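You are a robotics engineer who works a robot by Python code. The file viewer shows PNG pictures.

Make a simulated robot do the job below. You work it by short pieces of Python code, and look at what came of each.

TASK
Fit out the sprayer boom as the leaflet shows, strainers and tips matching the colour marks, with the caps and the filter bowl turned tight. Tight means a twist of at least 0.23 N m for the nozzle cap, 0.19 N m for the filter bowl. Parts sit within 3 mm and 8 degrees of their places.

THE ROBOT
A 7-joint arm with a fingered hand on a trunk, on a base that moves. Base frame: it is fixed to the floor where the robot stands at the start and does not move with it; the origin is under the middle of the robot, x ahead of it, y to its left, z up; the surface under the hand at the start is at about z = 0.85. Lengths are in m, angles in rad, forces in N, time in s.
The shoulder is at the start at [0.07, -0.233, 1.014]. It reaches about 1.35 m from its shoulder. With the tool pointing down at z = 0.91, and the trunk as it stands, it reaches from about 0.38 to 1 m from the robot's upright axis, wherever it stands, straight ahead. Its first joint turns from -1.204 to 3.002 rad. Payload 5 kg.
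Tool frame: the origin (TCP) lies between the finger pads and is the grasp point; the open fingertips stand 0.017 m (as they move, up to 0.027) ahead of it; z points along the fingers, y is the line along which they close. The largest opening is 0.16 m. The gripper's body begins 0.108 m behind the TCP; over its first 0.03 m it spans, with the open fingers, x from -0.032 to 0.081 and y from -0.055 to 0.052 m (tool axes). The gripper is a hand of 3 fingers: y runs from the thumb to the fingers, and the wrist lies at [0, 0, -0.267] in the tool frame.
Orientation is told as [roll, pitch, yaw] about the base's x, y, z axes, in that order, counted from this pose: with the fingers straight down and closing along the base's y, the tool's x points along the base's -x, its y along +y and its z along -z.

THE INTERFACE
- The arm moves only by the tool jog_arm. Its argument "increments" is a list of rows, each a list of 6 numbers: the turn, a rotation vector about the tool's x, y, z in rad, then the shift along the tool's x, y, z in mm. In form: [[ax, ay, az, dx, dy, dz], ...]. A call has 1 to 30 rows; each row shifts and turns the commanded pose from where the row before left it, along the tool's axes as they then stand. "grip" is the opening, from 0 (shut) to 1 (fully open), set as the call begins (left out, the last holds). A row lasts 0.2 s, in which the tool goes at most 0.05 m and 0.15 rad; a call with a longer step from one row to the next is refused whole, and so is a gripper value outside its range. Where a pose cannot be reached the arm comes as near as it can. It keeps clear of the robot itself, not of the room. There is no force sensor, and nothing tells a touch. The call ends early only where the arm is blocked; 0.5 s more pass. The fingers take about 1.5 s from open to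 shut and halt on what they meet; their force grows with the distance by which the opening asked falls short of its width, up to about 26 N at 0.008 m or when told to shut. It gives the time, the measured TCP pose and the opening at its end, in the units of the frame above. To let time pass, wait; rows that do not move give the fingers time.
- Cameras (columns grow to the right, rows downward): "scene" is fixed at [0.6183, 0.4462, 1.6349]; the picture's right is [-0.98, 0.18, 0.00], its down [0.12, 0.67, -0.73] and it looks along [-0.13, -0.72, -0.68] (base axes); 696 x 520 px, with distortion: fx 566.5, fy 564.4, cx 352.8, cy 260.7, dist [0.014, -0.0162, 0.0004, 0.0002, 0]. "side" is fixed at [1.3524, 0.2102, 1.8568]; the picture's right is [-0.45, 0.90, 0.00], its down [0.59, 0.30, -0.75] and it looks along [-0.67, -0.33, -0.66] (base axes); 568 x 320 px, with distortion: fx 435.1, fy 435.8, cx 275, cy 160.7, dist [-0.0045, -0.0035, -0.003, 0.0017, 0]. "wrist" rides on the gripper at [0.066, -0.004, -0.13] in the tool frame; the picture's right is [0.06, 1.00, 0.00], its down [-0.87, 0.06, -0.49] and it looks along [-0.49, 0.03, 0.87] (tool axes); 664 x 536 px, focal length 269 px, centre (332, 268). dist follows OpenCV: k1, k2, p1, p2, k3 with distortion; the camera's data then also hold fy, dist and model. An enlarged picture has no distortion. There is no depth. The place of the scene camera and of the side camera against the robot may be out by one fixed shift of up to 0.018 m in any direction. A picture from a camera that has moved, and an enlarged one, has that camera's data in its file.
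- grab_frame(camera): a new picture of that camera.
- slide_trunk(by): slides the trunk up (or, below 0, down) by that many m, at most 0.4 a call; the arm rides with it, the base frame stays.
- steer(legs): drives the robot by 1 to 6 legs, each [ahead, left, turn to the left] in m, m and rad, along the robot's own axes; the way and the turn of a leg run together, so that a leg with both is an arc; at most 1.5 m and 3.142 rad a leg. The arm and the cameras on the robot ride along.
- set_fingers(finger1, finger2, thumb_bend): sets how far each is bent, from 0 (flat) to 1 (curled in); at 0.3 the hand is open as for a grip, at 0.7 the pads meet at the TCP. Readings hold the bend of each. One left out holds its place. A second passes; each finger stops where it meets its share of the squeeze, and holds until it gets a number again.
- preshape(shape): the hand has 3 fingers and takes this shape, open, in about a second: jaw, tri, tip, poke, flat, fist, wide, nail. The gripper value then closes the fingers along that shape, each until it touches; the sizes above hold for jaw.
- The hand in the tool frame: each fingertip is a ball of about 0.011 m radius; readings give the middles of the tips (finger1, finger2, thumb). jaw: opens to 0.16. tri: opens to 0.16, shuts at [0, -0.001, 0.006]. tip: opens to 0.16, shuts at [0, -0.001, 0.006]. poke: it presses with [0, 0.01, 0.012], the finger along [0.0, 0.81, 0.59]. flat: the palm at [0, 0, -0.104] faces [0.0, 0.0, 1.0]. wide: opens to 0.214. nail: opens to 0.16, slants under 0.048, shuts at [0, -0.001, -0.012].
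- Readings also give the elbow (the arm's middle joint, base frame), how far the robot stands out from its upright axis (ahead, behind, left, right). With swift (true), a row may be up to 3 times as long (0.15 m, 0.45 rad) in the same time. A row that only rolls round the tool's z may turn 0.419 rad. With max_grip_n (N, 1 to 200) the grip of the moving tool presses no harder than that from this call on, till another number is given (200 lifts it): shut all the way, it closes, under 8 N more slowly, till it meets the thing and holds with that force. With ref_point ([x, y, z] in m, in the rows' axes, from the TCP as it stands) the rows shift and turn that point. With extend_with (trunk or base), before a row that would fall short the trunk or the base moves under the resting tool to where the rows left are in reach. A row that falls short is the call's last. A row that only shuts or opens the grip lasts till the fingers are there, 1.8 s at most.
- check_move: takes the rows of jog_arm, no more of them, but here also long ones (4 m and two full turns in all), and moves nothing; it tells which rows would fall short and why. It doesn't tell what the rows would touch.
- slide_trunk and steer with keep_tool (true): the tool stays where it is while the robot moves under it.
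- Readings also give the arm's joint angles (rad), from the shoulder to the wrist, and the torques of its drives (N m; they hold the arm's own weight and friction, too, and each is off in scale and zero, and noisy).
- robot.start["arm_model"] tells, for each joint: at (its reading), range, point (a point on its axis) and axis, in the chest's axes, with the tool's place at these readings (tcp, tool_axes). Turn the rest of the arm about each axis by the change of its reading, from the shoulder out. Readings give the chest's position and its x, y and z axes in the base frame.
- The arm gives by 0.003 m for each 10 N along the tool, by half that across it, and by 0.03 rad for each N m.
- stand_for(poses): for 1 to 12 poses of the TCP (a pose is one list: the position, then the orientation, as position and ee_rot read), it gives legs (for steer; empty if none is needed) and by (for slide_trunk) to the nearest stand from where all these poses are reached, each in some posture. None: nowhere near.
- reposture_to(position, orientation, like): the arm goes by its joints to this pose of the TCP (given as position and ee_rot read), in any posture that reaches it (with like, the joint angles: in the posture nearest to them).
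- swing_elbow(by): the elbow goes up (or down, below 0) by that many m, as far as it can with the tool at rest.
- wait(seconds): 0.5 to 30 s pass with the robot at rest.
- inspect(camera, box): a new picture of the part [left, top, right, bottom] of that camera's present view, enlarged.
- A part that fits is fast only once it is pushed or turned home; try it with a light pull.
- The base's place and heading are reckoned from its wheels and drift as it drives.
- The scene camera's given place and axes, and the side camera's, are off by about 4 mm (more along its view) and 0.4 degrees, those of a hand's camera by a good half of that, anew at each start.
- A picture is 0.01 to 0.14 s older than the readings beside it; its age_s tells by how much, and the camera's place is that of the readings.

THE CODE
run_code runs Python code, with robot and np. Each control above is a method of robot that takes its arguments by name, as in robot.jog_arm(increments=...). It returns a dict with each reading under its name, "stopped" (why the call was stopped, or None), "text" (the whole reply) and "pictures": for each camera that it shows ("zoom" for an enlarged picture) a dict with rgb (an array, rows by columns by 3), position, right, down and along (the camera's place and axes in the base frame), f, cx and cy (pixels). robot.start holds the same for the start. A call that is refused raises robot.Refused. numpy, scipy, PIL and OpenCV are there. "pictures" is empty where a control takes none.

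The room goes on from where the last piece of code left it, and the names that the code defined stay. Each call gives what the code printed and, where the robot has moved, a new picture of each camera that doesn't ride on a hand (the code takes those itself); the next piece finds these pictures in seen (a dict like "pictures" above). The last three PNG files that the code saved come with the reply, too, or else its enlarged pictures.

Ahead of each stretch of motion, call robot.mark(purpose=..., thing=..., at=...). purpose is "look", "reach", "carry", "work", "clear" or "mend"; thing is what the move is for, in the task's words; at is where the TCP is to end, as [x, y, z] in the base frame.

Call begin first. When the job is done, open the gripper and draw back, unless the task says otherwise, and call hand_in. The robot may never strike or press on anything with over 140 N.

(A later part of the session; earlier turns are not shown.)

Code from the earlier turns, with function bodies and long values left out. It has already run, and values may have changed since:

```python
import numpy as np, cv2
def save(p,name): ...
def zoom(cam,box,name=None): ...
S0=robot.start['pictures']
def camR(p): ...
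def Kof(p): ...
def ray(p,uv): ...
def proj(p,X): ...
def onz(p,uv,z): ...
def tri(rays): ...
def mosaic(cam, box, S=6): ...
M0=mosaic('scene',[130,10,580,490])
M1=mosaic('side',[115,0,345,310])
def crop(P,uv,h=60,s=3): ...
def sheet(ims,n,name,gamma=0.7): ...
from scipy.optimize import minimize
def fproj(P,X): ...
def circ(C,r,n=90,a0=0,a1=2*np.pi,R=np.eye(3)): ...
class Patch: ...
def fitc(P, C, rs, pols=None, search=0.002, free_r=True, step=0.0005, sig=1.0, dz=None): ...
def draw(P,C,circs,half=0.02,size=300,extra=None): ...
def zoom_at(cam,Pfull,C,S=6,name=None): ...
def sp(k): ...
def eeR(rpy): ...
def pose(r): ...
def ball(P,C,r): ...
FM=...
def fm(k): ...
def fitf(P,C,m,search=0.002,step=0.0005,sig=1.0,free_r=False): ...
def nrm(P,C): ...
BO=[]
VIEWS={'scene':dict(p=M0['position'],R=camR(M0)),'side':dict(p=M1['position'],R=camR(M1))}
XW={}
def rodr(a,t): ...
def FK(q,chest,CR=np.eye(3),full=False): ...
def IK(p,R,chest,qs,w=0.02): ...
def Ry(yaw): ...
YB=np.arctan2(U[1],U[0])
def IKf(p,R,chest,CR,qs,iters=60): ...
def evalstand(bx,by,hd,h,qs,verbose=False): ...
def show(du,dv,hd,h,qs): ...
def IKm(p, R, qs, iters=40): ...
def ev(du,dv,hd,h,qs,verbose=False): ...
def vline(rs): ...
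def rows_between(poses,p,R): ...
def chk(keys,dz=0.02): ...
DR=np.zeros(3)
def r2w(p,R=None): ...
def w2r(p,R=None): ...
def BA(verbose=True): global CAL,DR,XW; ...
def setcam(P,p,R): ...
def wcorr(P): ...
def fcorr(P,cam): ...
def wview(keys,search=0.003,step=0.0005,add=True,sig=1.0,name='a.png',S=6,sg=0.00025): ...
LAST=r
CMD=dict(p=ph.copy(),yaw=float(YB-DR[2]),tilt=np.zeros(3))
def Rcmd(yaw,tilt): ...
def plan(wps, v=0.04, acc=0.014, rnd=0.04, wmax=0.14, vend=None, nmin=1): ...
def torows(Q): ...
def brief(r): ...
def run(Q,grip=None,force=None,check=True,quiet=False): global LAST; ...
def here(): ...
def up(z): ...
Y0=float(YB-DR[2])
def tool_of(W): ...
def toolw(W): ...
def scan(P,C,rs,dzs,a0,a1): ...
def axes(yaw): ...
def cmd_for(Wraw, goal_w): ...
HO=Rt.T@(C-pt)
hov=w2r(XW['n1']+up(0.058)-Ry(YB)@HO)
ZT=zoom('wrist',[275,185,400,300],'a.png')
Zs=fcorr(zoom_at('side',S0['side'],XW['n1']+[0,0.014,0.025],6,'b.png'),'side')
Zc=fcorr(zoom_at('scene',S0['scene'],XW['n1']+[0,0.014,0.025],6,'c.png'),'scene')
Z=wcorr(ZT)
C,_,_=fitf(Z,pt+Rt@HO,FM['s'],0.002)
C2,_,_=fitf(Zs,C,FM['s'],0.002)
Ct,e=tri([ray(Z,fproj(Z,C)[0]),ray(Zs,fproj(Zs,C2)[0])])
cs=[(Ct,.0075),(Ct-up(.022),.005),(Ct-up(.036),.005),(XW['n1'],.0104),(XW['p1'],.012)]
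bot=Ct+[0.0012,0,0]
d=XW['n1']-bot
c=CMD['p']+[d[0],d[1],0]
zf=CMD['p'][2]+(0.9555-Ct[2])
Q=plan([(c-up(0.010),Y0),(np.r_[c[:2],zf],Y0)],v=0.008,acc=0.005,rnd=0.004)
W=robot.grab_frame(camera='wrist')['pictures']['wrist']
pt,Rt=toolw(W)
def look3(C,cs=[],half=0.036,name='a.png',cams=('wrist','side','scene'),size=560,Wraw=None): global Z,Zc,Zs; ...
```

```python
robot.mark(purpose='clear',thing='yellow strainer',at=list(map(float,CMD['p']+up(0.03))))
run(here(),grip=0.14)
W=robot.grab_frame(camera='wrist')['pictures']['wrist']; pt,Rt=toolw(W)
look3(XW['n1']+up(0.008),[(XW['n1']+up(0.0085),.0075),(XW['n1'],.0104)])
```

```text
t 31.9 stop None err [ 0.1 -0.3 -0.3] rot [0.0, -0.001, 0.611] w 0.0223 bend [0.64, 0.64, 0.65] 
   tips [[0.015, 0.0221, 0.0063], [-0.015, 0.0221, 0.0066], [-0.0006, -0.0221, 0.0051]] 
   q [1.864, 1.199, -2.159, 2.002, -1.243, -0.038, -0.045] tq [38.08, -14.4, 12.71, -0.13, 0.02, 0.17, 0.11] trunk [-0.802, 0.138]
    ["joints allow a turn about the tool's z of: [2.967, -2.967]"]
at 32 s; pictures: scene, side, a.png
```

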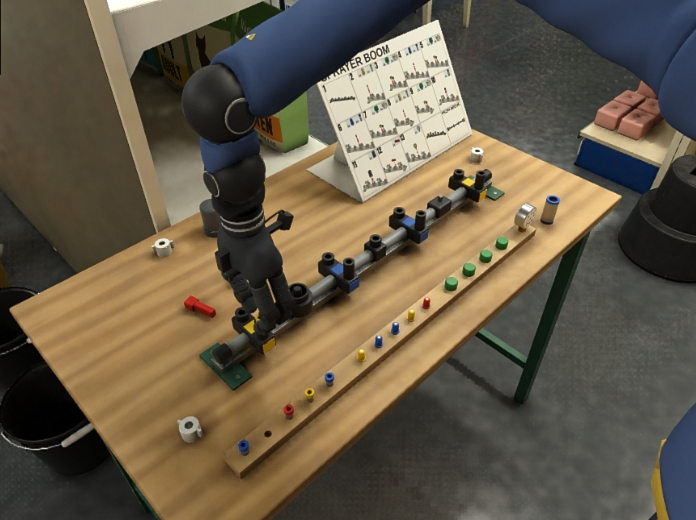

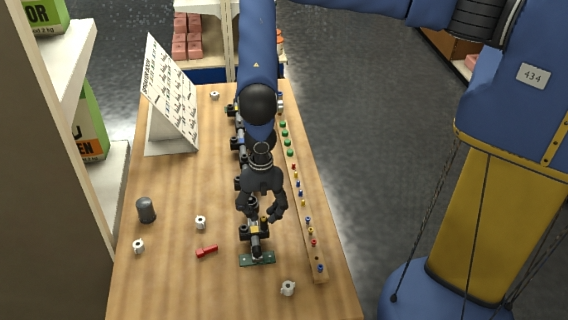

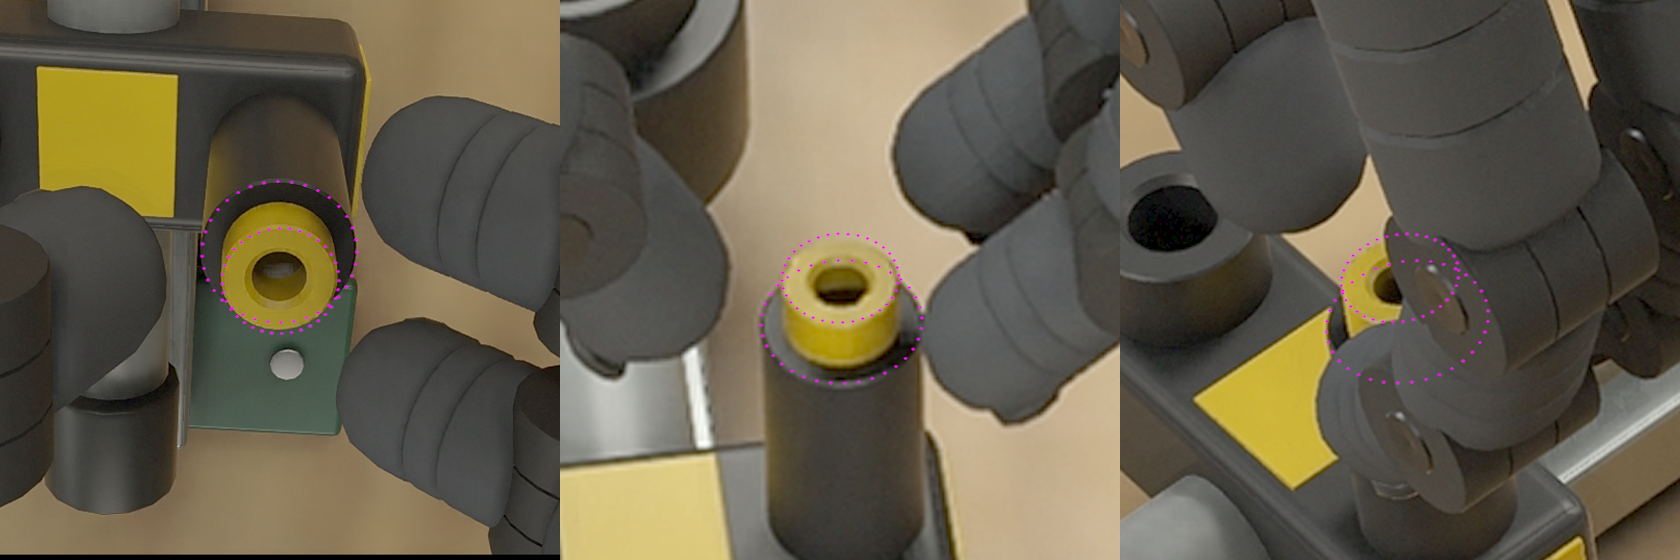

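```python
FM['u']=FM['s']
def addview(W,items,name=None,search=0.002):
    # items: feature keys seen by the hand camera now
    n='w%d'%(len(VIEWS)-2); VIEWS[n]=dict(p=W['position'],R=camR(W),tool=pose(LAST)); Wc=wcorr(W); ims=[]
    for k in items:
        d=np.dot(XW[k]-Wc['position'],Wc['along']); P=wcorr(zoom_at('wrist',Wc,XW[k],float(np.clip(536/(2*(fm(k)[0][0]+0.007)*269/d),1.5,6))))
        C,_,sc=fitf(P,XW[k],fm(k),search); BO.append((n,k,nrm(P,C),0.00025)); print(k,np.round(Ry(YB).T@(C-XW[k])*1000,2),round(sc,2))
        ims.append(draw(P,C,[(C+[0,0,m[1]],m[0]) for m in fm(k)],0.02,240))
    if name: sheet(ims,len(ims),name)
XW['u1']=XW['n1']+up(0.008); C,_,_=fitf(Zs,XW['u1'],FM['s']); BO.append(('side','u1',nrm(Zs,C),0.0003))
addview(W,['u1','p1']); BA(); print(XW['u1']-XW['n1'])
TIPOFF=np.array([0.0075-0.0012,-0.0012,0])
g=XW['t1']-Ry(YB)@TIPOFF; g[2]=XW['t1'][2]-0.0023
c=w2r(g)
robot.mark(purpose='reach',thing='yellow tip',at=list(map(float,c)))
Q=plan([(CMD['p']+up(0.04),Y0),(c+up(0.075),Y0),(c,Y0)],v=0.04,acc=0.012,vend=0.007,rnd=[0.025,0.05]); print(len(Q))
run(Q)
W=robot.grab_frame(camera='wrist')['pictures']['wrist']; pt,Rt=toolw(W); print(pt-g,Rt[:,2])
look3(XW['t1']-up(0.008),[(XW['t1'],.0021),(XW['t1']-up(0.019),.0072)])
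C,_,_=fitf(Z,XW['t1'],FM['t']); print('tip in tool',Rt.T@(C-pt),Ry(YB).T@(C-XW['t1']))
```

```text
u1 [ 0.1  -0.16  0.  ] 3.11
p1 [0.1  0.07 0.  ] 2.14
cost 9.1 266 shift [  1.2681 -13.7967   2.8639] hand [-0.9148 -0.6003 -0.5734 -0.0861  1.7005 -0.4721] drift [-0.2629  3.3595 -1.8062]
w1 [ 0.1708  0.058  -0.0256  0.6642 -1.4448 -0.4159]
w2 [ 0.0221 -0.0997 -0.0515 -0.9284 -0.0562  0.7017]
w3 [-0.1686  0.0236 -0.2256 -0.1354  0.6566 -0.6911]
w4 [-0.0244  0.0203  0.1211 -0.084  -0.1681  0.0155]
[ 0.0001 -0.      0.0079]
11
t 34.6 stop None err [ 0.9  0.6 -0.7] rot [0.0, -0.001, 0.611] w 0.023 bend [0.64, 0.64, 0.65] 
   tips [[0.015, 0.0221, 0.0063], [-0.015, 0.0221, 0.0066], [-0.0006, -0.0221, 0.0051]] 
   q [1.703, 1.372, -2.171, 2.279, -1.189, -0.284, 0.033] tq [25.41, -4.29, 10.84, 4.07, 0.17, 0.03, 0.17] trunk [-0.802, 0.138]
    ["joints allow a turn about the tool's z of: [2.967, -2.967]"]
[-0.0003  0.0011 -0.0017] [-0.0016  0.0024 -0.9999]
tip in tool [ 0.0063 -0.0015 -0.004 ] [-0.0004  0.0007  0.    ]
at 35 s; pictures: scene, side, a.png
```

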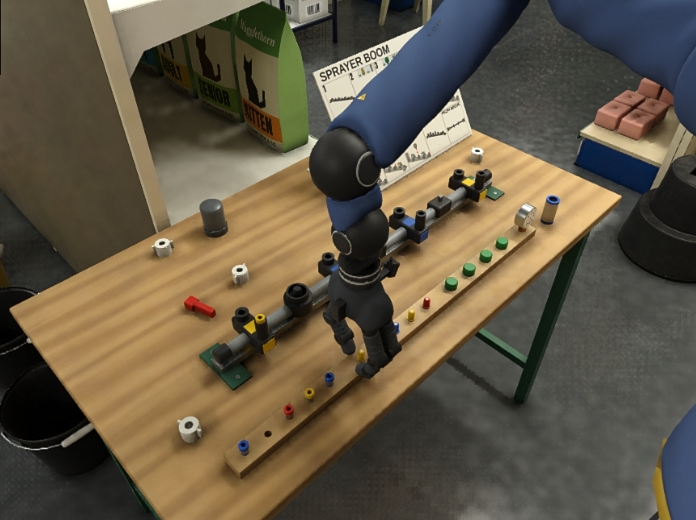

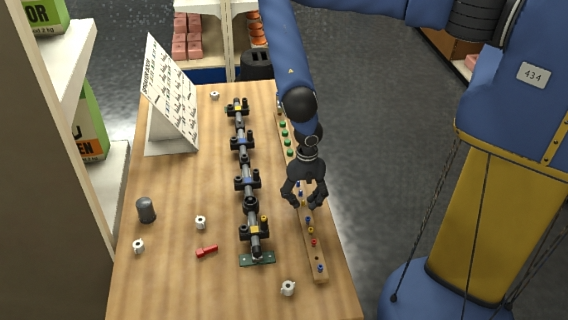

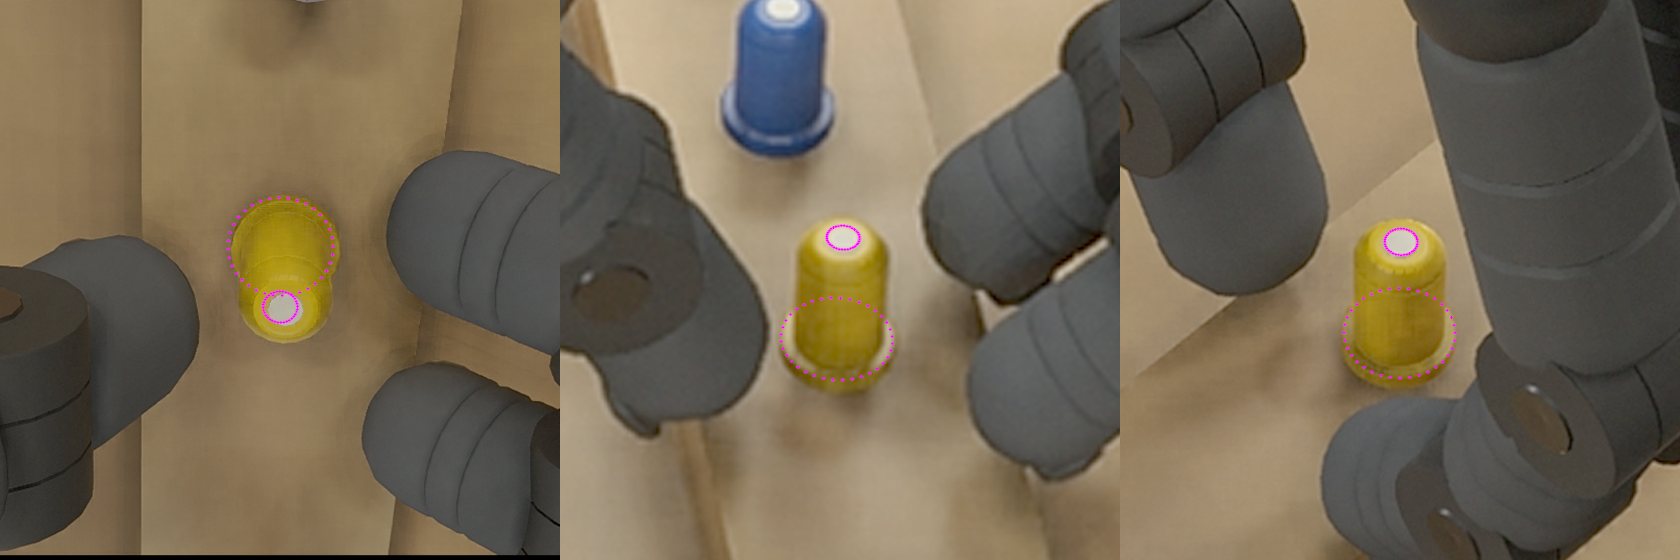

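```python
addview(W,['t1','t2','s5']); 
q=here(); q[2]+=0.0019
run([q,q],grip=0,force=4)
W=robot.grab_frame(camera='wrist')['pictures']['wrist']; pt,Rt=toolw(W); print(pt-g,Rt[:,2])
look3(XW['t1']-up(0.008),[(XW['t1'],.0021),(XW['t1']-up(0.019),.0072)])
C,_,_=fitf(Z,XW['t1'],FM['t']); print('tip in tool',Rt.T@(C-pt),Ry(YB).T@(C-XW['t1']))
```

```text
t1 [-0.36  0.67  0.  ] 1.18
t2 [-0.31  0.67  0.  ] 1.55
s5 [-0.14  0.64  0.  ] 3.56
t 35.4 stop None err [-1.  -0.7 -0.2] rot [0.0, -0.001, 0.611] w 0.005 bend [0.68, 0.69, 0.69] 
   tips [[0.0147, 0.0149, 0.0063], [-0.0146, 0.0127, 0.0058], [-0.0003, -0.0142, 0.0049]] 
   q [1.707, 1.375, -2.168, 2.281, -1.194, -0.281, 0.033] tq [24.97, -5.76, 10.67, 6.07, -0.06, 0.11, 0.18] trunk [-0.807, 0.133]
    ["joints allow a turn about the tool's z of: [2.967, -2.967]"]
[-0.0005  0.0006  0.0003] [-0.0007  0.002  -1.    ]
tip in tool [ 0.0063  0.0013 -0.002 ] [0.0001 0.0032 0.    ]
at 35 s; pictures: scene, side, a.png
```

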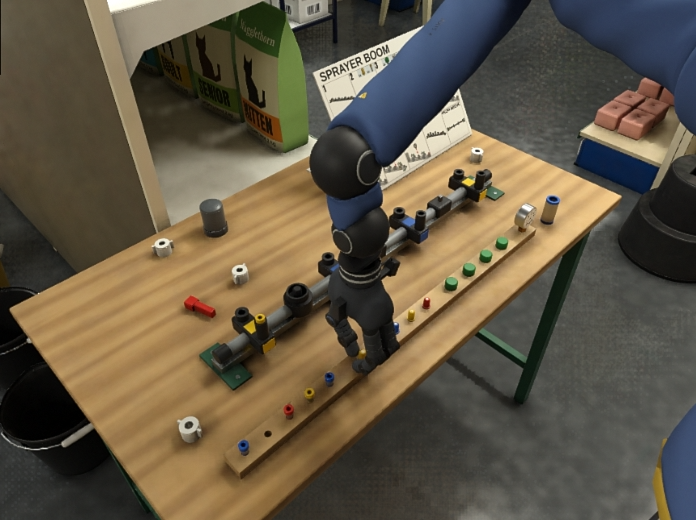

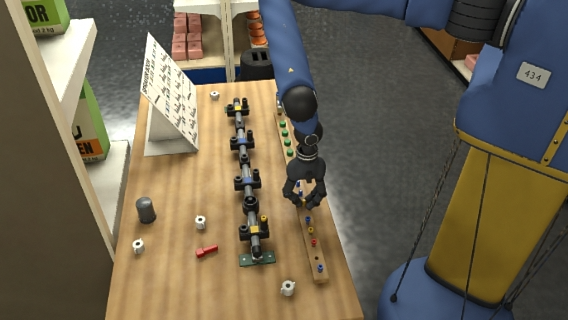

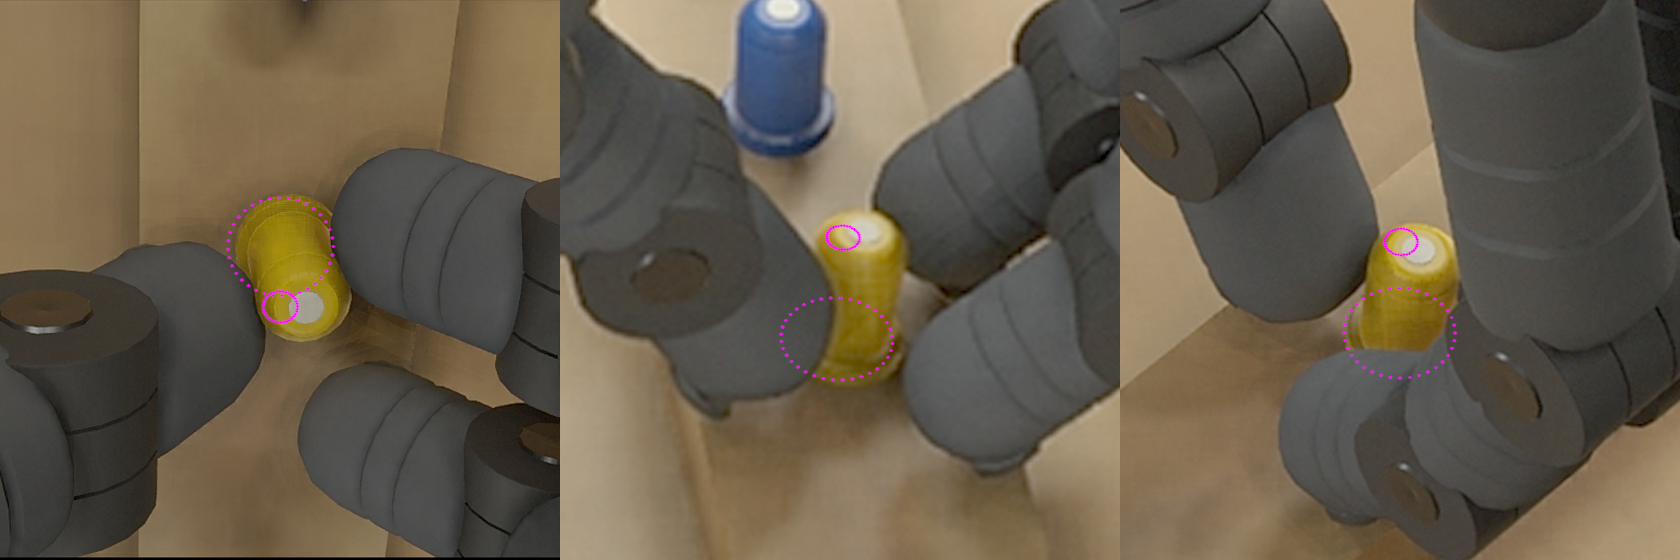

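```python
top=C.copy(); fl=XW['t1']-up(0.019)+Ry(YB)@np.array([0.0,0.0009,0])+up(0.0008)
ax=(top+up(0.0005)-fl); ax/=np.linalg.norm(ax); print(ax,np.degrees(np.arccos(ax[2])))
TOPT=Rt.T@(top+up(0.0006)-pt); AXT=Rt.T@ax; print(TOPT,AXT)
tilt=np.cross(ax,[0,0,1.]); tilt*=np.arccos(ax[2])/np.linalg.norm(tilt)
Rg=Rcmd(YB,tilt)
goal=XW['u1']+up(0.0213+0.018)-Rg@TOPT
hov=w2r(goal)
robot.mark(purpose='carry',thing='yellow tip',at=list(map(float,hov-up(0.018))))
z0=np.zeros(3)
Q=plan([(CMD['p']+up(0.115),Y0,z0),(hov+up(0.015),Y0,tilt),(hov,Y0,tilt)],v=0.035,acc=0.009,rnd=[0.06,0.02]); print(len(Q))
run(Q)
W=robot.grab_frame(camera='wrist')['pictures']['wrist']; pt,Rt=toolw(W); print(pt-goal,Rt[:,2])
tp=pt+Rt@TOPT; a=Rt@AXT
look3(XW['u1']+up(0.018),[(tp,.0021),(tp-a*0.019,.0072),(tp-a*0.027,.003),(XW['u1'],.0075)])
```

```text
[-0.0739  0.0958  0.9927] 6.947481306677829
[ 0.0063  0.0013 -0.0026] [ 0.0052  0.1229 -0.9924]
12
t 38.1 stop None err [0.2 1.2 0.7] rot [0.125, 0.01, 0.609] w 0.0015 bend [0.68, 0.71, 0.7] 
   tips [[0.0147, 0.0149, 0.0063], [-0.0152, 0.0087, 0.0064], [-0.0006, -0.0116, 0.0051]] 
   q [1.819, 1.189, -2.042, 1.93, -1.335, 0.117, -0.094] tq [40.36, -10.7, 13.26, -0.36, 0.11, 0.3, 0.13] trunk [-0.807, 0.133]
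    ["joints allow a turn about the tool's z of: [3.142, -2.967]"]
[-0.0001  0.0006  0.0002] [-0.0785  0.0969 -0.9922]
at 38 s; pictures: scene, side, a.png
```

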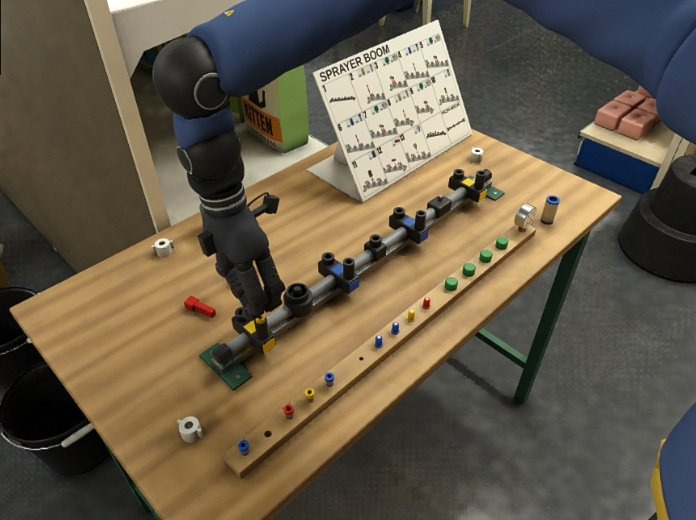

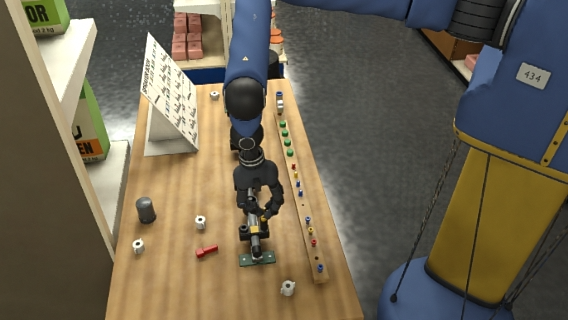

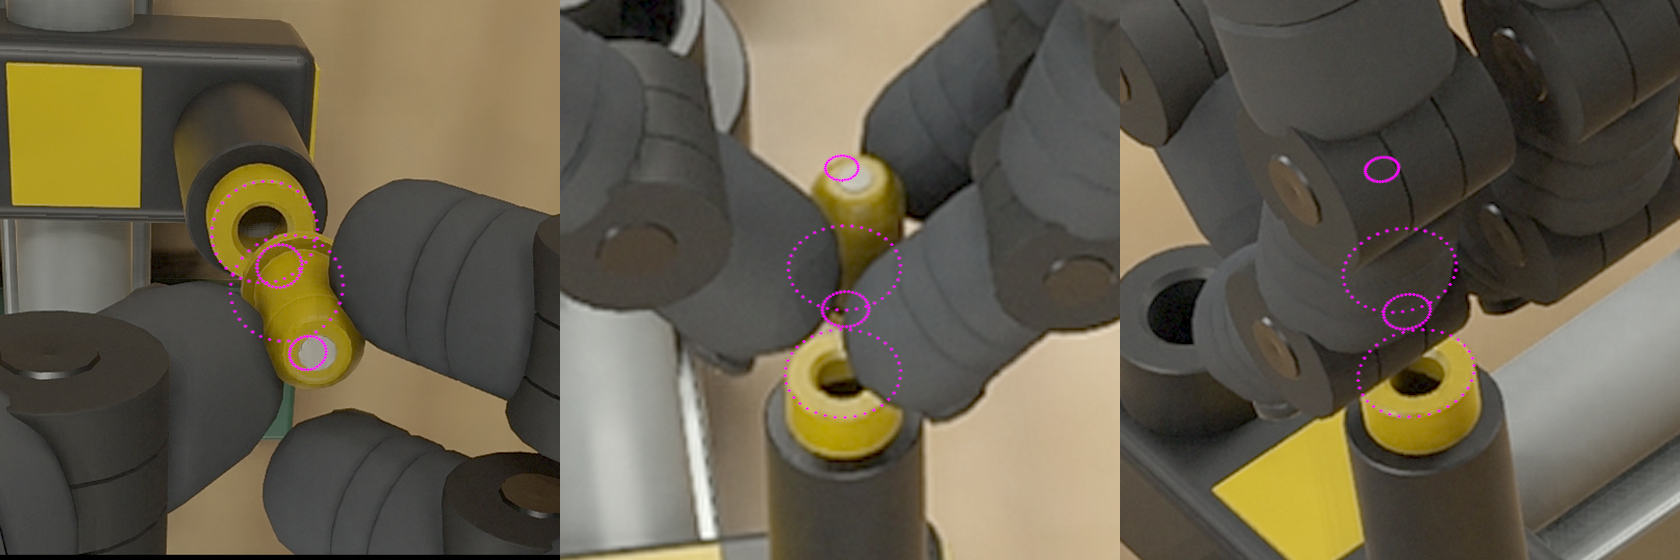

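```python
def fitarcs(P,C,arcs,search=0.002,step=0.0004,R=np.eye(3)):
    # arcs: (r,dz,pol,a0,a1) with angles from the direction toward the camera
    C=np.array(C,float); pa=Patch(P,C,max(a[0] for a in arcs)+search+0.003+max(abs(a[1]) for a in arcs)); v=P['position']-C; az=np.arctan2(v[1],v[0])
    f=lambda p:-sum(pa.score(C+[p[0]/1000,p[1]/1000,0]+R[:,2]*d,r,po,az+a0,az+a1,R) for r,d,po,a0,a1 in arcs)
    g=np.arange(-search,search+1e-6,step)*1000; b=min(((f(np.array([a,c])),a,c) for a in g for c in g)); p=np.array(b[1:])
    o=minimize(f,p,method='Nelder-Mead',options=dict(initial_simplex=np.vstack([p,p+0.2*np.eye(2)]),xatol=.01,fatol=1e-5))
    return C+[o.x[0]/1000,o.x[1]/1000,0]
def pray(P,C): return ray(P,fproj(P,C)[0])
def tip_pose(tp,a,useside=True):
    C,_,_=fitf(Z,tp,FM['t'],0.003); top=C
    if useside:
        C2,_,_=fitf(Zs,C,FM['t'],0.003); top,e=tri([pray(Z,C),pray(Zs,C2)]); print('dot tri err',e[0],'dz',top[2]-tp[2])
    fl=fitarcs(Z,top-a*0.019,[(0.0072,0,0,-1.5,1.5),(0.0072,-0.002,0,-1.2,1.2),(0.0056,0,0,-1.2,1.2)],0.003)
    a=(top-fl)/np.linalg.norm(top-fl); return top,a
tp,a=tip_pose(tp,a); print(Rt.T@(tp-pt),Ry(YB).T@a,Ry(YB).T@(tp-a*0.026-XW['u1']))
Cu,_,_=fitf(Z,XW['u1'],FM['s']); print('u1 seen',Ry(YB).T@(Cu-XW['u1']))
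cs=[(tp,.0021),(tp-a*0.019,.0072),(tp-a*0.021,.0072),(tp-a*0.027,.003),(Cu,.0075)]
sheet([draw(P,tp-a*0.018,cs,0.025,700) for P in (Z,Zs)],2,'a.png',0.5)
```

```text
dot tri err 0.0010430793464231846 dz -0.0011700152088296445
[ 0.0057  0.0035 -0.0012] [-0.0028  0.0313 -0.9995] [-0.0008  0.0021 -0.0124]
u1 seen [ 0.0002 -0.0003  0.    ]
at 38 s; pictures: a.png
```

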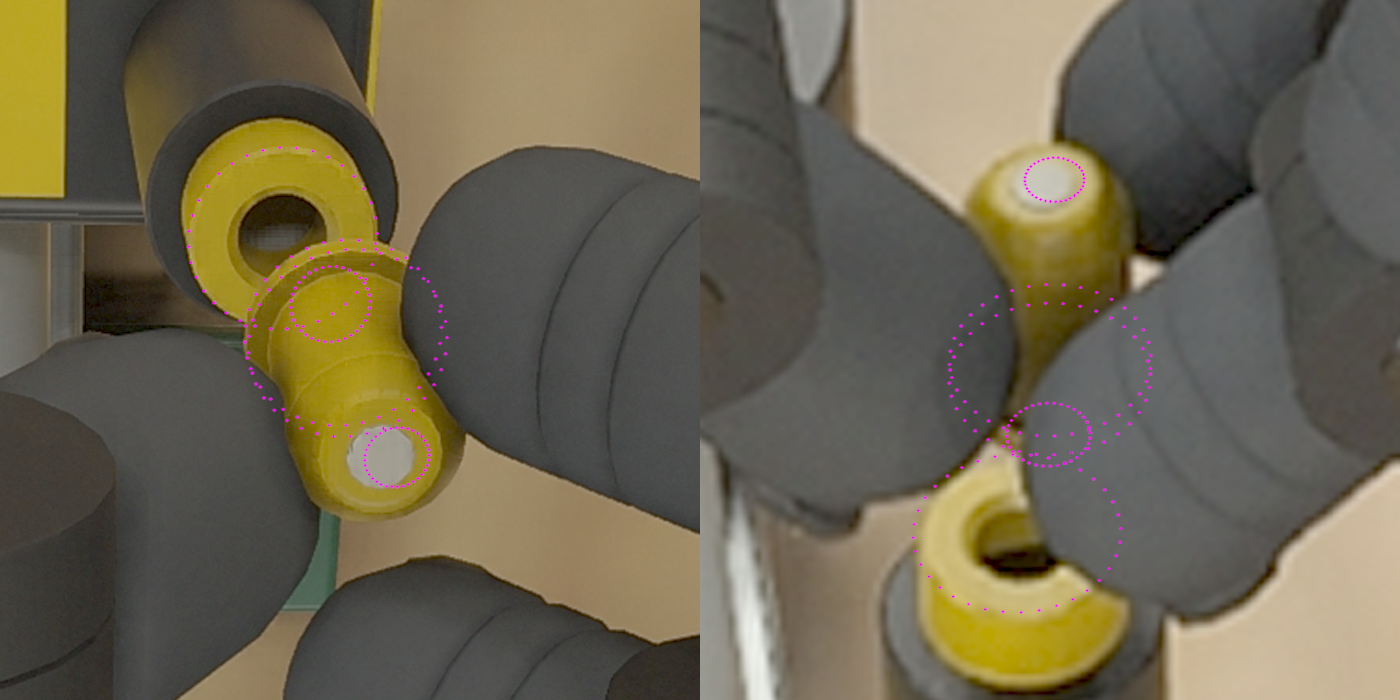

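```python
from scipy import ndimage as ndi
def dotfit(P,C,half=0.006):
    pa=Patch(P,C,half); im=cv2.GaussianBlur(pa.im,(0,0),0.8).astype(float)
    mn=im.min(2); mx=im.max(2); w=np.where((mx-mn)/(mx+1)<0.33,mn,0)
    m=w>0.72*np.percentile(w,98.5); lab,n=ndi.label(m); c0=fproj(P,C)[0]-pa.o
    best=None
    for i in range(1,n+1):
        yy,xx=np.nonzero(lab==i); area=len(xx)/pa.mm**2
        if area<3 or area>22: continue
        d=np.hypot(xx.mean()-c0[0],yy.mean()-c0[1])
        if best is None or d<best[0]: best=(d,np.array([xx.mean(),yy.mean()])+pa.o,area)
    if best is None: return None
    return best[1]
def tip_pose(tp,a,others=()):
    rs=[ray(Z,dotfit(Z,tp))]
    for P in others:
        uv=dotfit(P,tp)
        if uv is not None: rs.append(ray(P,uv))
    if len(rs)>1: top,e=tri(rs); print('dot tri err',np.round(e,5),'dz',top[2]-tp[2])
    else: o,v=rs[0]; top=o+v*(tp[2]-o[2])/v[2]
    topw=onz(Z,dotfit(Z,tp),top[2])
    fl=fitarcs(Z,topw-a*0.019,[(0.0072,0,0,-1.5,1.5),(0.0072,-0.002,0,-1.2,1.2),(0.0056,0,0,-1.2,1.2)],0.003)
    a=(topw-fl)/np.linalg.norm(topw-fl); return top,a,topw
tp,a,tpw=tip_pose(tp,a,[Zs]); print(Rt.T@(tpw-pt),Ry(YB).T@a,Ry(YB).T@(tp-a*0.026-XW['u1']),Ry(YB).T@(tpw-a*0.026-Cu))
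cs=[(tp,.0021),(tp-a*0.019,.0072),(tp-a*0.021,.0072),(tp-a*0.027,.003),(Cu,.0075),(Cu-up(.001),.0035)]
sheet([draw(P,tp-a*0.018,cs,0.025,700) for P in (Z,Zs)],2,'a.png',0.5)
```

```text
dot tri err [0.0001 0.0001] dz -0.0003178447424113662
[ 0.0057  0.0025 -0.001 ] [-0.0015 -0.0246 -0.9997] [-0.0009  0.0026 -0.0121] [-0.0011  0.0028 -0.0121]
at 38 s; pictures: a.png
```

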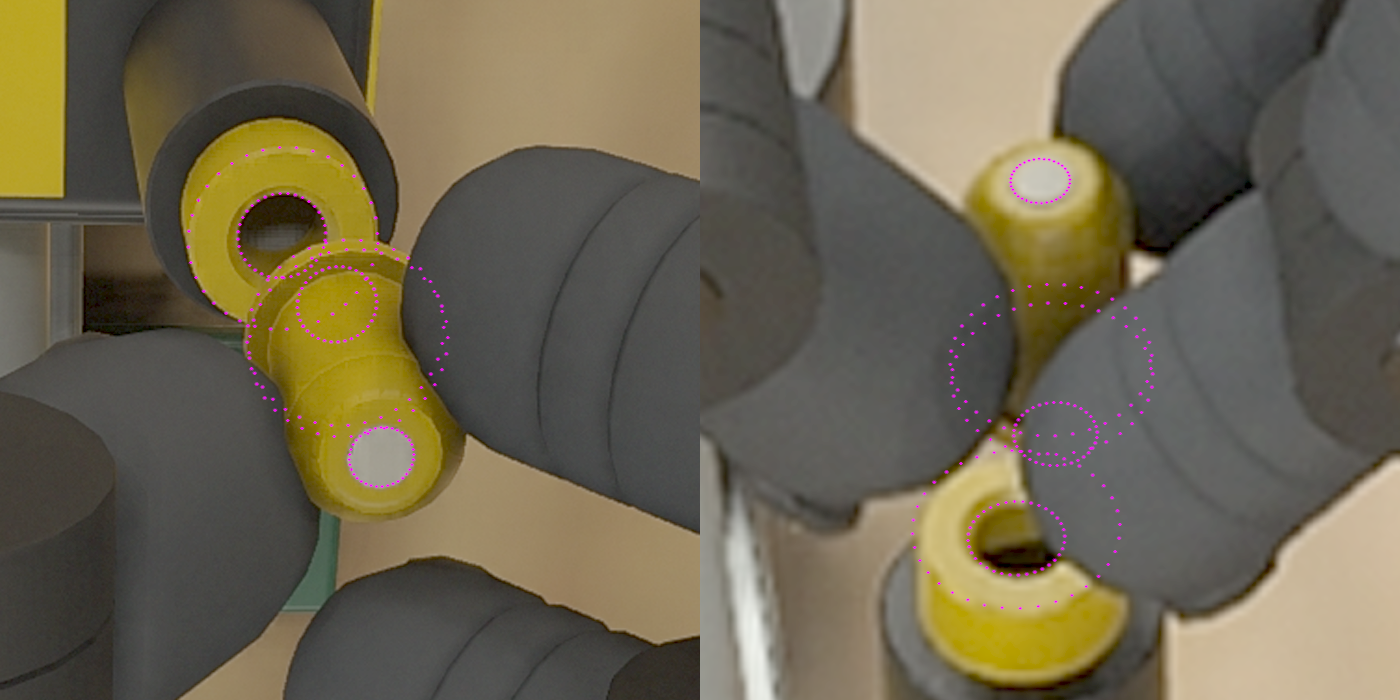

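```python
d=(XW['u1']-(tp-a*0.026)+Cu-(tpw-a*0.026))/2
c=CMD['p']+[d[0],d[1],0]; dz=XW['u1'][2]+0.0213-tp[2]; print(d,dz)
Q=plan([(c-up(0.005),Y0),(c+up(dz),Y0)],v=0.005,acc=0.004,rnd=0.002); print(len(Q))
run(Q)
W=robot.grab_frame(camera='wrist')['pictures']['wrist']; pt,Rt=toolw(W)
tg=XW['u1']+up(0.0213)
look3(XW['u1']+up(0.01),[(tg,.0021),(tg-up(0.019),.0072),(XW['n1'],.0104)],0.03)
```

```text
[ 0.0007 -0.0028 -0.0121] -0.016764139177173232
5
t 39.5 stop None err [ 0.7  0.4 -0.3] rot [0.123, 0.01, 0.609] w 0.0015 bend [0.68, 0.71, 0.7] 
   tips [[0.0147, 0.0149, 0.0063], [-0.0152, 0.0087, 0.0064], [-0.0006, -0.0116, 0.0051]] 
   q [1.791, 1.187, -2.046, 1.915, -1.311, 0.101, -0.106] tq [39.4, -9.68, 12.9, 0.04, 0.03, 0.23, 0.19] trunk [-0.807, 0.133]
    ["joints allow a turn about the tool's z of: [3.142, -2.967]"]
at 40 s; pictures: scene, side, a.png
```

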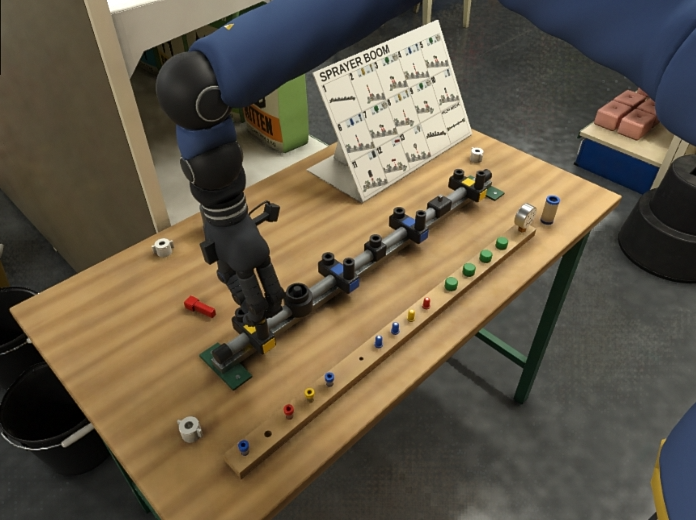

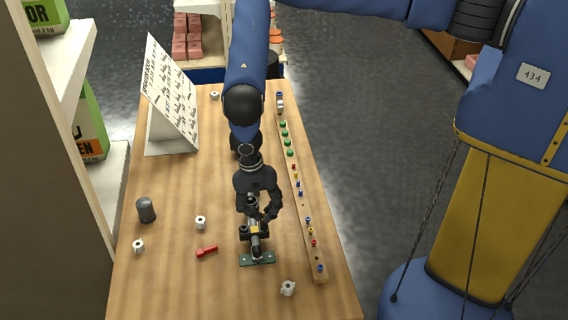

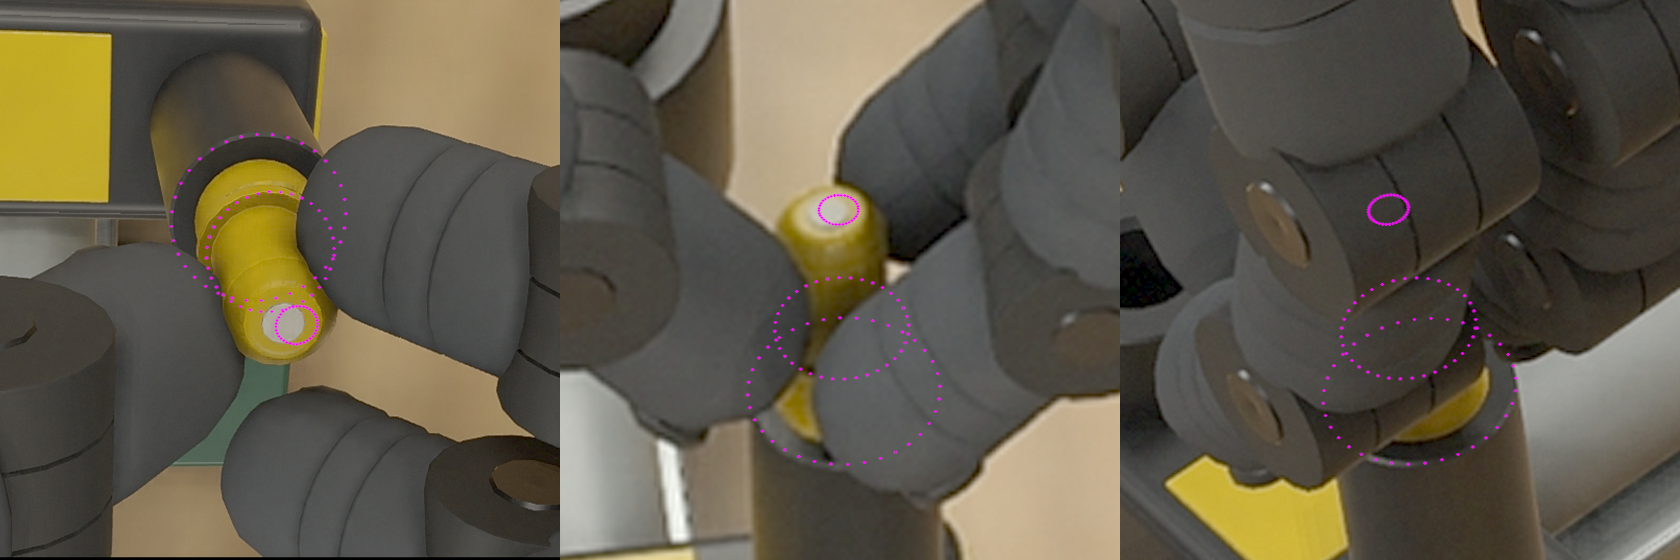

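```python
robot.mark(purpose='clear',thing='yellow tip',at=list(map(float,CMD['p']+up(0.04))))
run(here(),grip=0.2)
W=robot.grab_frame(camera='wrist')['pictures']['wrist']; pt,Rt=toolw(W)
look3(XW['u1']+up(0.01),[(tg,.0021),(tg-up(0.019),.0072),(XW['n1'],.0104)],0.03)
BA()
A0=fcorr(M0,'scene');A1=fcorr(M1,'side')
def ortho(P,C,half=0.03,size=300):
    # view of the horizontal plane through C, x right, y up
    xs=np.linspace(-half,half,size); G=np.stack(np.meshgrid(xs,-xs),-1).reshape(-1,2)
    uv=fproj(P,np.c_[G+C[:2],np.full(len(G),C[2])]).reshape(size,size,2).astype(np.float32)
    return cv2.remap(np.asarray(P['rgb']),uv[...,0],uv[...,1],cv2.INTER_CUBIC)
sheet([ortho(P,XW[k]-up(0.003)) for P in (A0,A1) for k in ('c1','c2','c3','c4')],4,'b.png',1.0)
```

```text
t 40.9 stop None err [ 0.7  0.4 -0.2] rot [0.123, 0.01, 0.609] w 0.03 bend [0.62, 0.62, 0.62] 
   tips [[0.0149, 0.026, 0.0073], [-0.0148, 0.0262, 0.0057], [0.0001, -0.0281, 0.005]] 
   q [1.791, 1.187, -2.046, 1.915, -1.311, 0.101, -0.106] tq [39.43, -9.52, 13.15, 0.16, -0.04, 0.47, 0.08] trunk [-0.807, 0.133]
    ["joints allow a turn about the tool's z of: [3.142, -2.967]"]
cost 9.3 278 shift [  1.4092 -13.9183   2.8742] hand [-0.9541 -0.7026 -0.614  -0.0041  1.7931 -0.8313] drift [-0.0934  3.1406 -1.4012]
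w2 [ 0.0355 -0.0143 -0.0443 -0.7085 -0.0595  0.5747]
w3 [-0.1533  0.1375 -0.2415  0.1265  0.6416 -0.7611]
w4 [-0.0748  0.1226  0.1139  0.1438 -0.05    0.1333]
w5 [ 0.0524 -0.3566  0.0416 -0.4868 -0.2821 -0.2223]
at 41 s; pictures: scene, side, a.png, b.png
```

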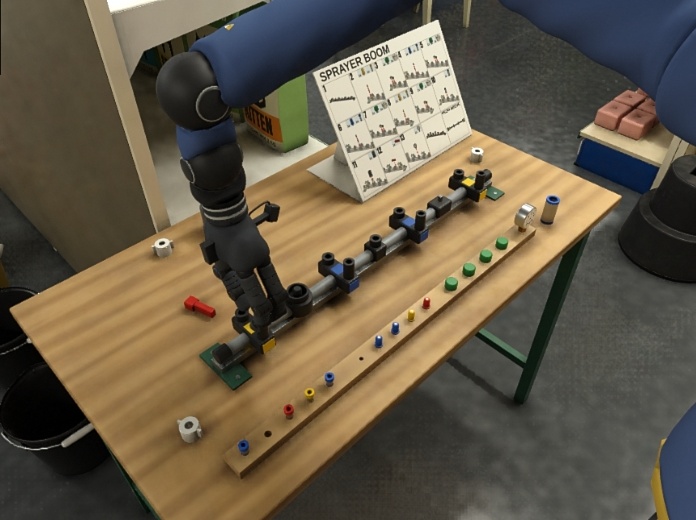

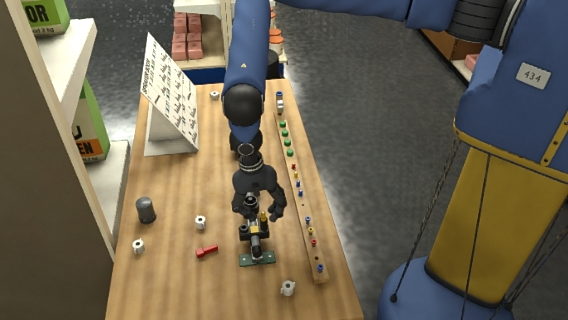

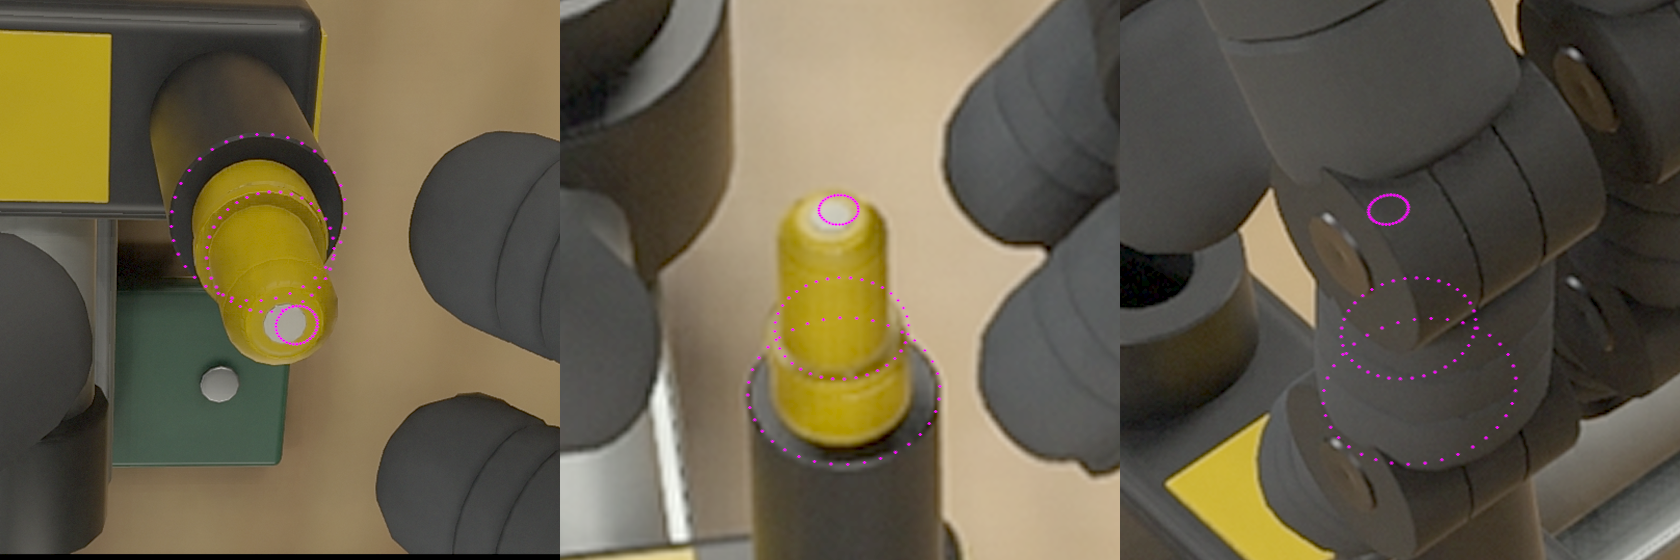

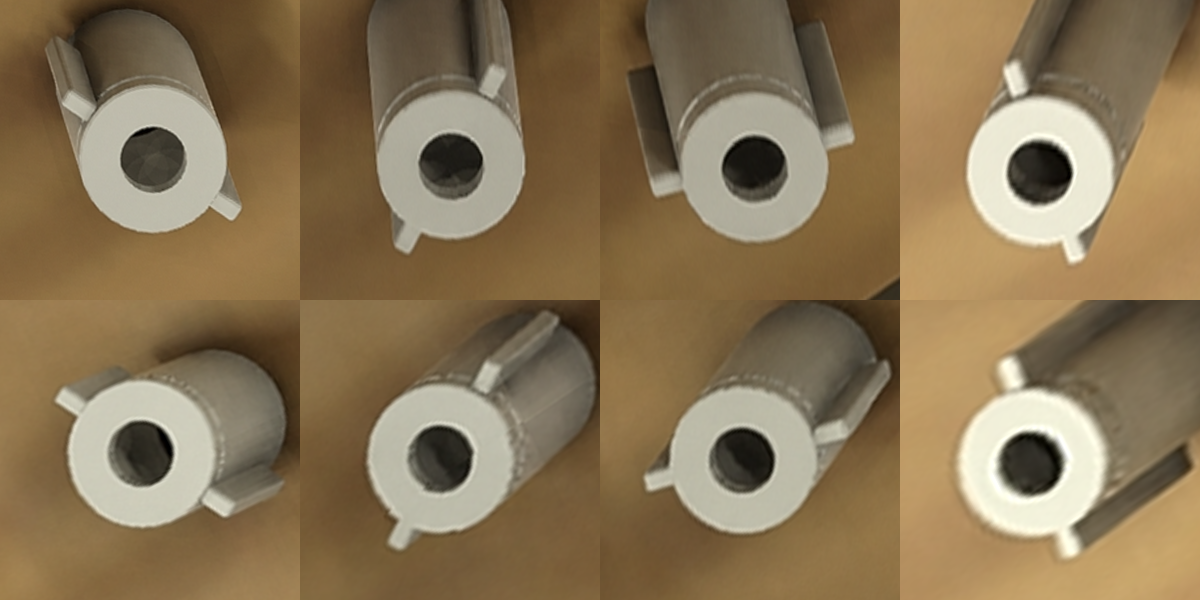

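```python
WING={'c1':np.radians(-34.2),'c2':np.radians(62.8),'c3':np.radians(15.4),'c4':np.radians(-71.7)}
print(np.mean([V_['tool'][1].T@(V_['p']-V_['tool'][0]) for n,V_ in VIEWS.items() if 'tool' in V_ and n!='w0'],axis=0))
Y0=float(YB-DR[2]); z0=np.zeros(3)
CAPOFF=np.array([-0.0008,0.0023,0])
yw=WING['c1']+np.pi; yr=yw-DR[2]
g=XW['c1']-Ry(yw)@CAPOFF+up(-0.0035); c=w2r(g)
robot.mark(purpose='reach',thing='nozzle cap',at=list(map(float,c)))
Q=plan([(CMD['p']+up(0.05),Y0+0.25,z0),(c+up(0.075),yr-0.05,z0),(c,yr,z0)],v=0.04,acc=0.012,vend=0.008,rnd=[0.02,0.04]); print(len(Q))
run(Q,grip=0.3)
W=robot.grab_frame(camera='wrist')['pictures']['wrist']; pt,Rt=toolw(W); print(pt-g,Rt[:,2])
look3(XW['c1']-up(0.008),[(XW['c1'],.0147),(XW['c1'],.0065)],0.045)
C,_,_=fitf(Z,XW['c1'],FM['c'],0.003); print('cap in tool',Rt.T@(C-pt),(C-XW['c1']))
```

```text
[ 0.0652 -0.0043 -0.1303]
19
t 45.2 stop None err [-1.4  1.9  0.9] rot [0.004, 0.001, 2.541] w 0.0462 bend [0.58, 0.58, 0.58] 
   tips [[0.0148, 0.0342, 0.0069], [-0.0152, 0.0338, 0.0065], [-0.0002, -0.0358, 0.0054]] 
   q [1.702, 0.827, -2.157, 1.843, -1.079, -0.047, -1.766] tq [53.7, -2.99, 12.0, 0.52, 0.12, -0.18, 0.17] trunk [-0.807, 0.133]
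    ["joints allow a turn about the tool's z of: [4.887, -1.222]"]
[0.0007 0.0006 0.0004] [-0.0036 -0.0037 -1.    ]
cap in tool [ 0.0009  0.0056 -0.0031] [ 0.0003 -0.0031  0.    ]
at 45 s; pictures: scene, side, a.png
```

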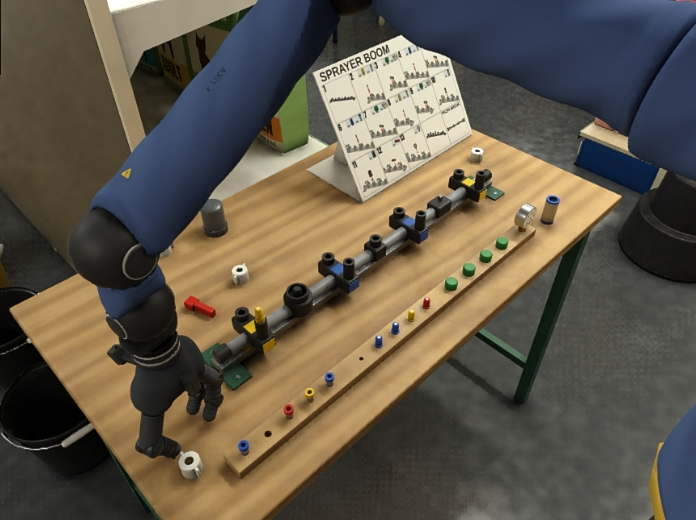

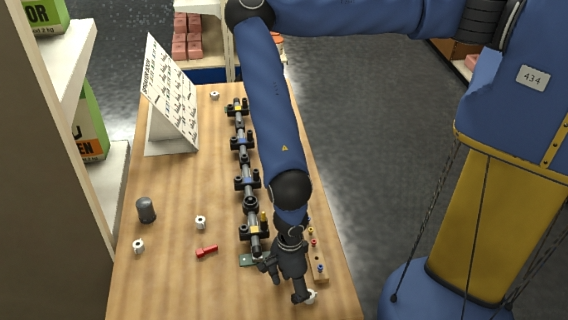

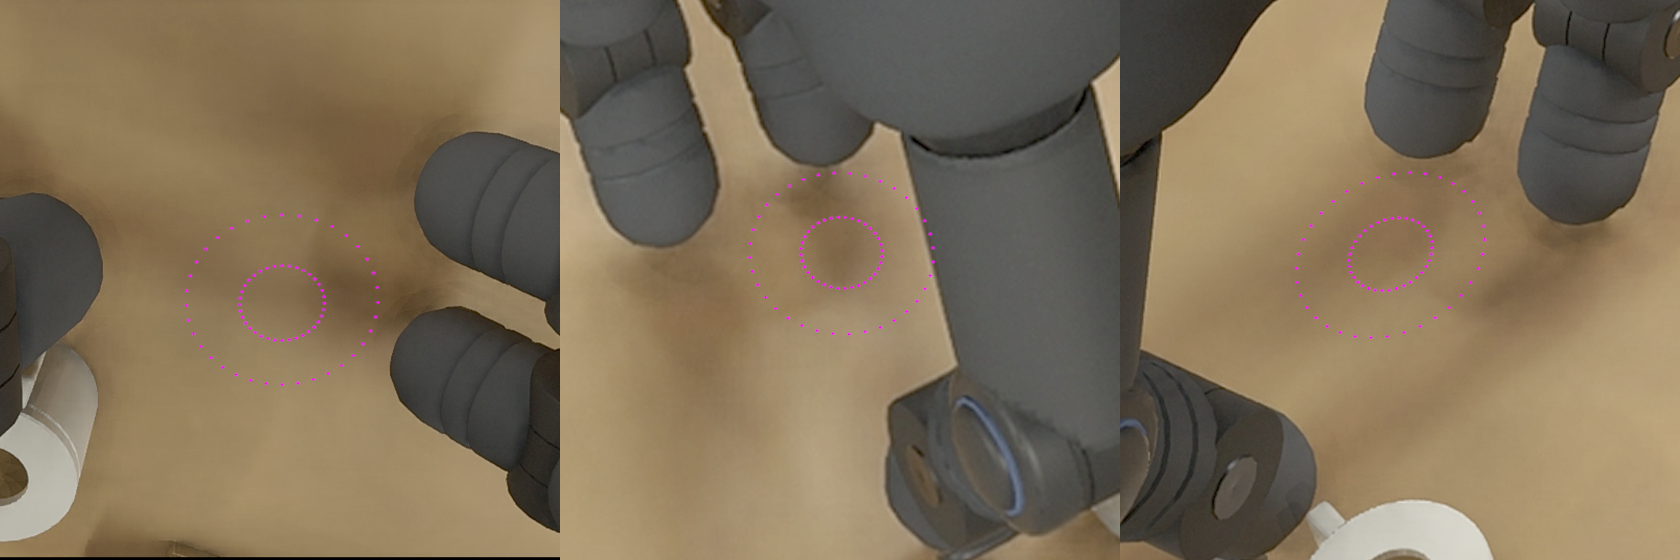

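```python
print(np.round(Q[:,:4]-np.r_[c,yr],4))
print(LAST['text'])
C=onz(fcorr(S0['scene'],'scene'),(190,458),0.8767); print(C)
look3(C,[],0.07)
```

```text
[[-0.1165 -0.1342  0.1007 -1.9136]
 [-0.1165 -0.1342  0.1134 -1.8504]
 [-0.1161 -0.1337  0.1321 -1.7489]
 [-0.1105 -0.1273  0.14   -1.6141]
 [-0.1014 -0.1167  0.1363 -1.4765]
 [-0.0916 -0.1055  0.1304 -1.3387]
 [-0.0818 -0.0942  0.1245 -1.2009]
 [-0.072  -0.0829  0.1186 -1.0631]
 [-0.0622 -0.0716  0.1126 -0.9254]
 [-0.0524 -0.0604  0.1067 -0.7876]
 [-0.0426 -0.0491  0.1008 -0.6498]
 [-0.0328 -0.0378  0.0949 -0.512 ]
 [-0.023  -0.0265  0.0888 -0.3742]
 [-0.0134 -0.0154  0.0805 -0.2364]
 [-0.0046 -0.0053  0.0657 -0.1069]
 [-0.0001 -0.0001  0.0402 -0.0279]
 [ 0.      0.      0.0189 -0.0126]
 [ 0.      0.      0.0055 -0.0037]
 [ 0.      0.      0.      0.    ]]
time_s: 45.2
position: [0.7829, -0.0544, 0.874]
ee_rot: [0.004, 0.001, 2.541]
width: 0.0462
shape: jaw
bend: [0.58, 0.58, 0.58]
fingertips: [[0.0148, 0.0342, 0.0069], [-0.0152, 0.0338, 0.0065], [-0.0002, -0.0358, 0.0054]]
joint angles: [1.702, 0.827, -2.157, 1.843, -1.079, -0.047, -1.766]
joint torques: [53.7, -2.99, 12.0, 0.52, 0.12, -0.18, 0.17]
elbow: [0.4942, -0.293, 1.4433]
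joints allow a turn about the tool's z of: [4.887, -1.222]
trunk travel left (down, up): [-0.807, 0.133]
robot x, y, heading: [0.1629, 0.416, -0.207]
stands out: [0.795, 0.28, 0.28, 0.731]
chest position: [0.165, 0.4087, 1.4099]
chest axes: [[0.9794, -0.2019, -0.0044], [0.2019, 0.9794, 0.0046], [0.0034, -0.0054, 1.0]]
[ 0.7788 -0.0005  0.8767]
at 45 s; pictures: a.png
```

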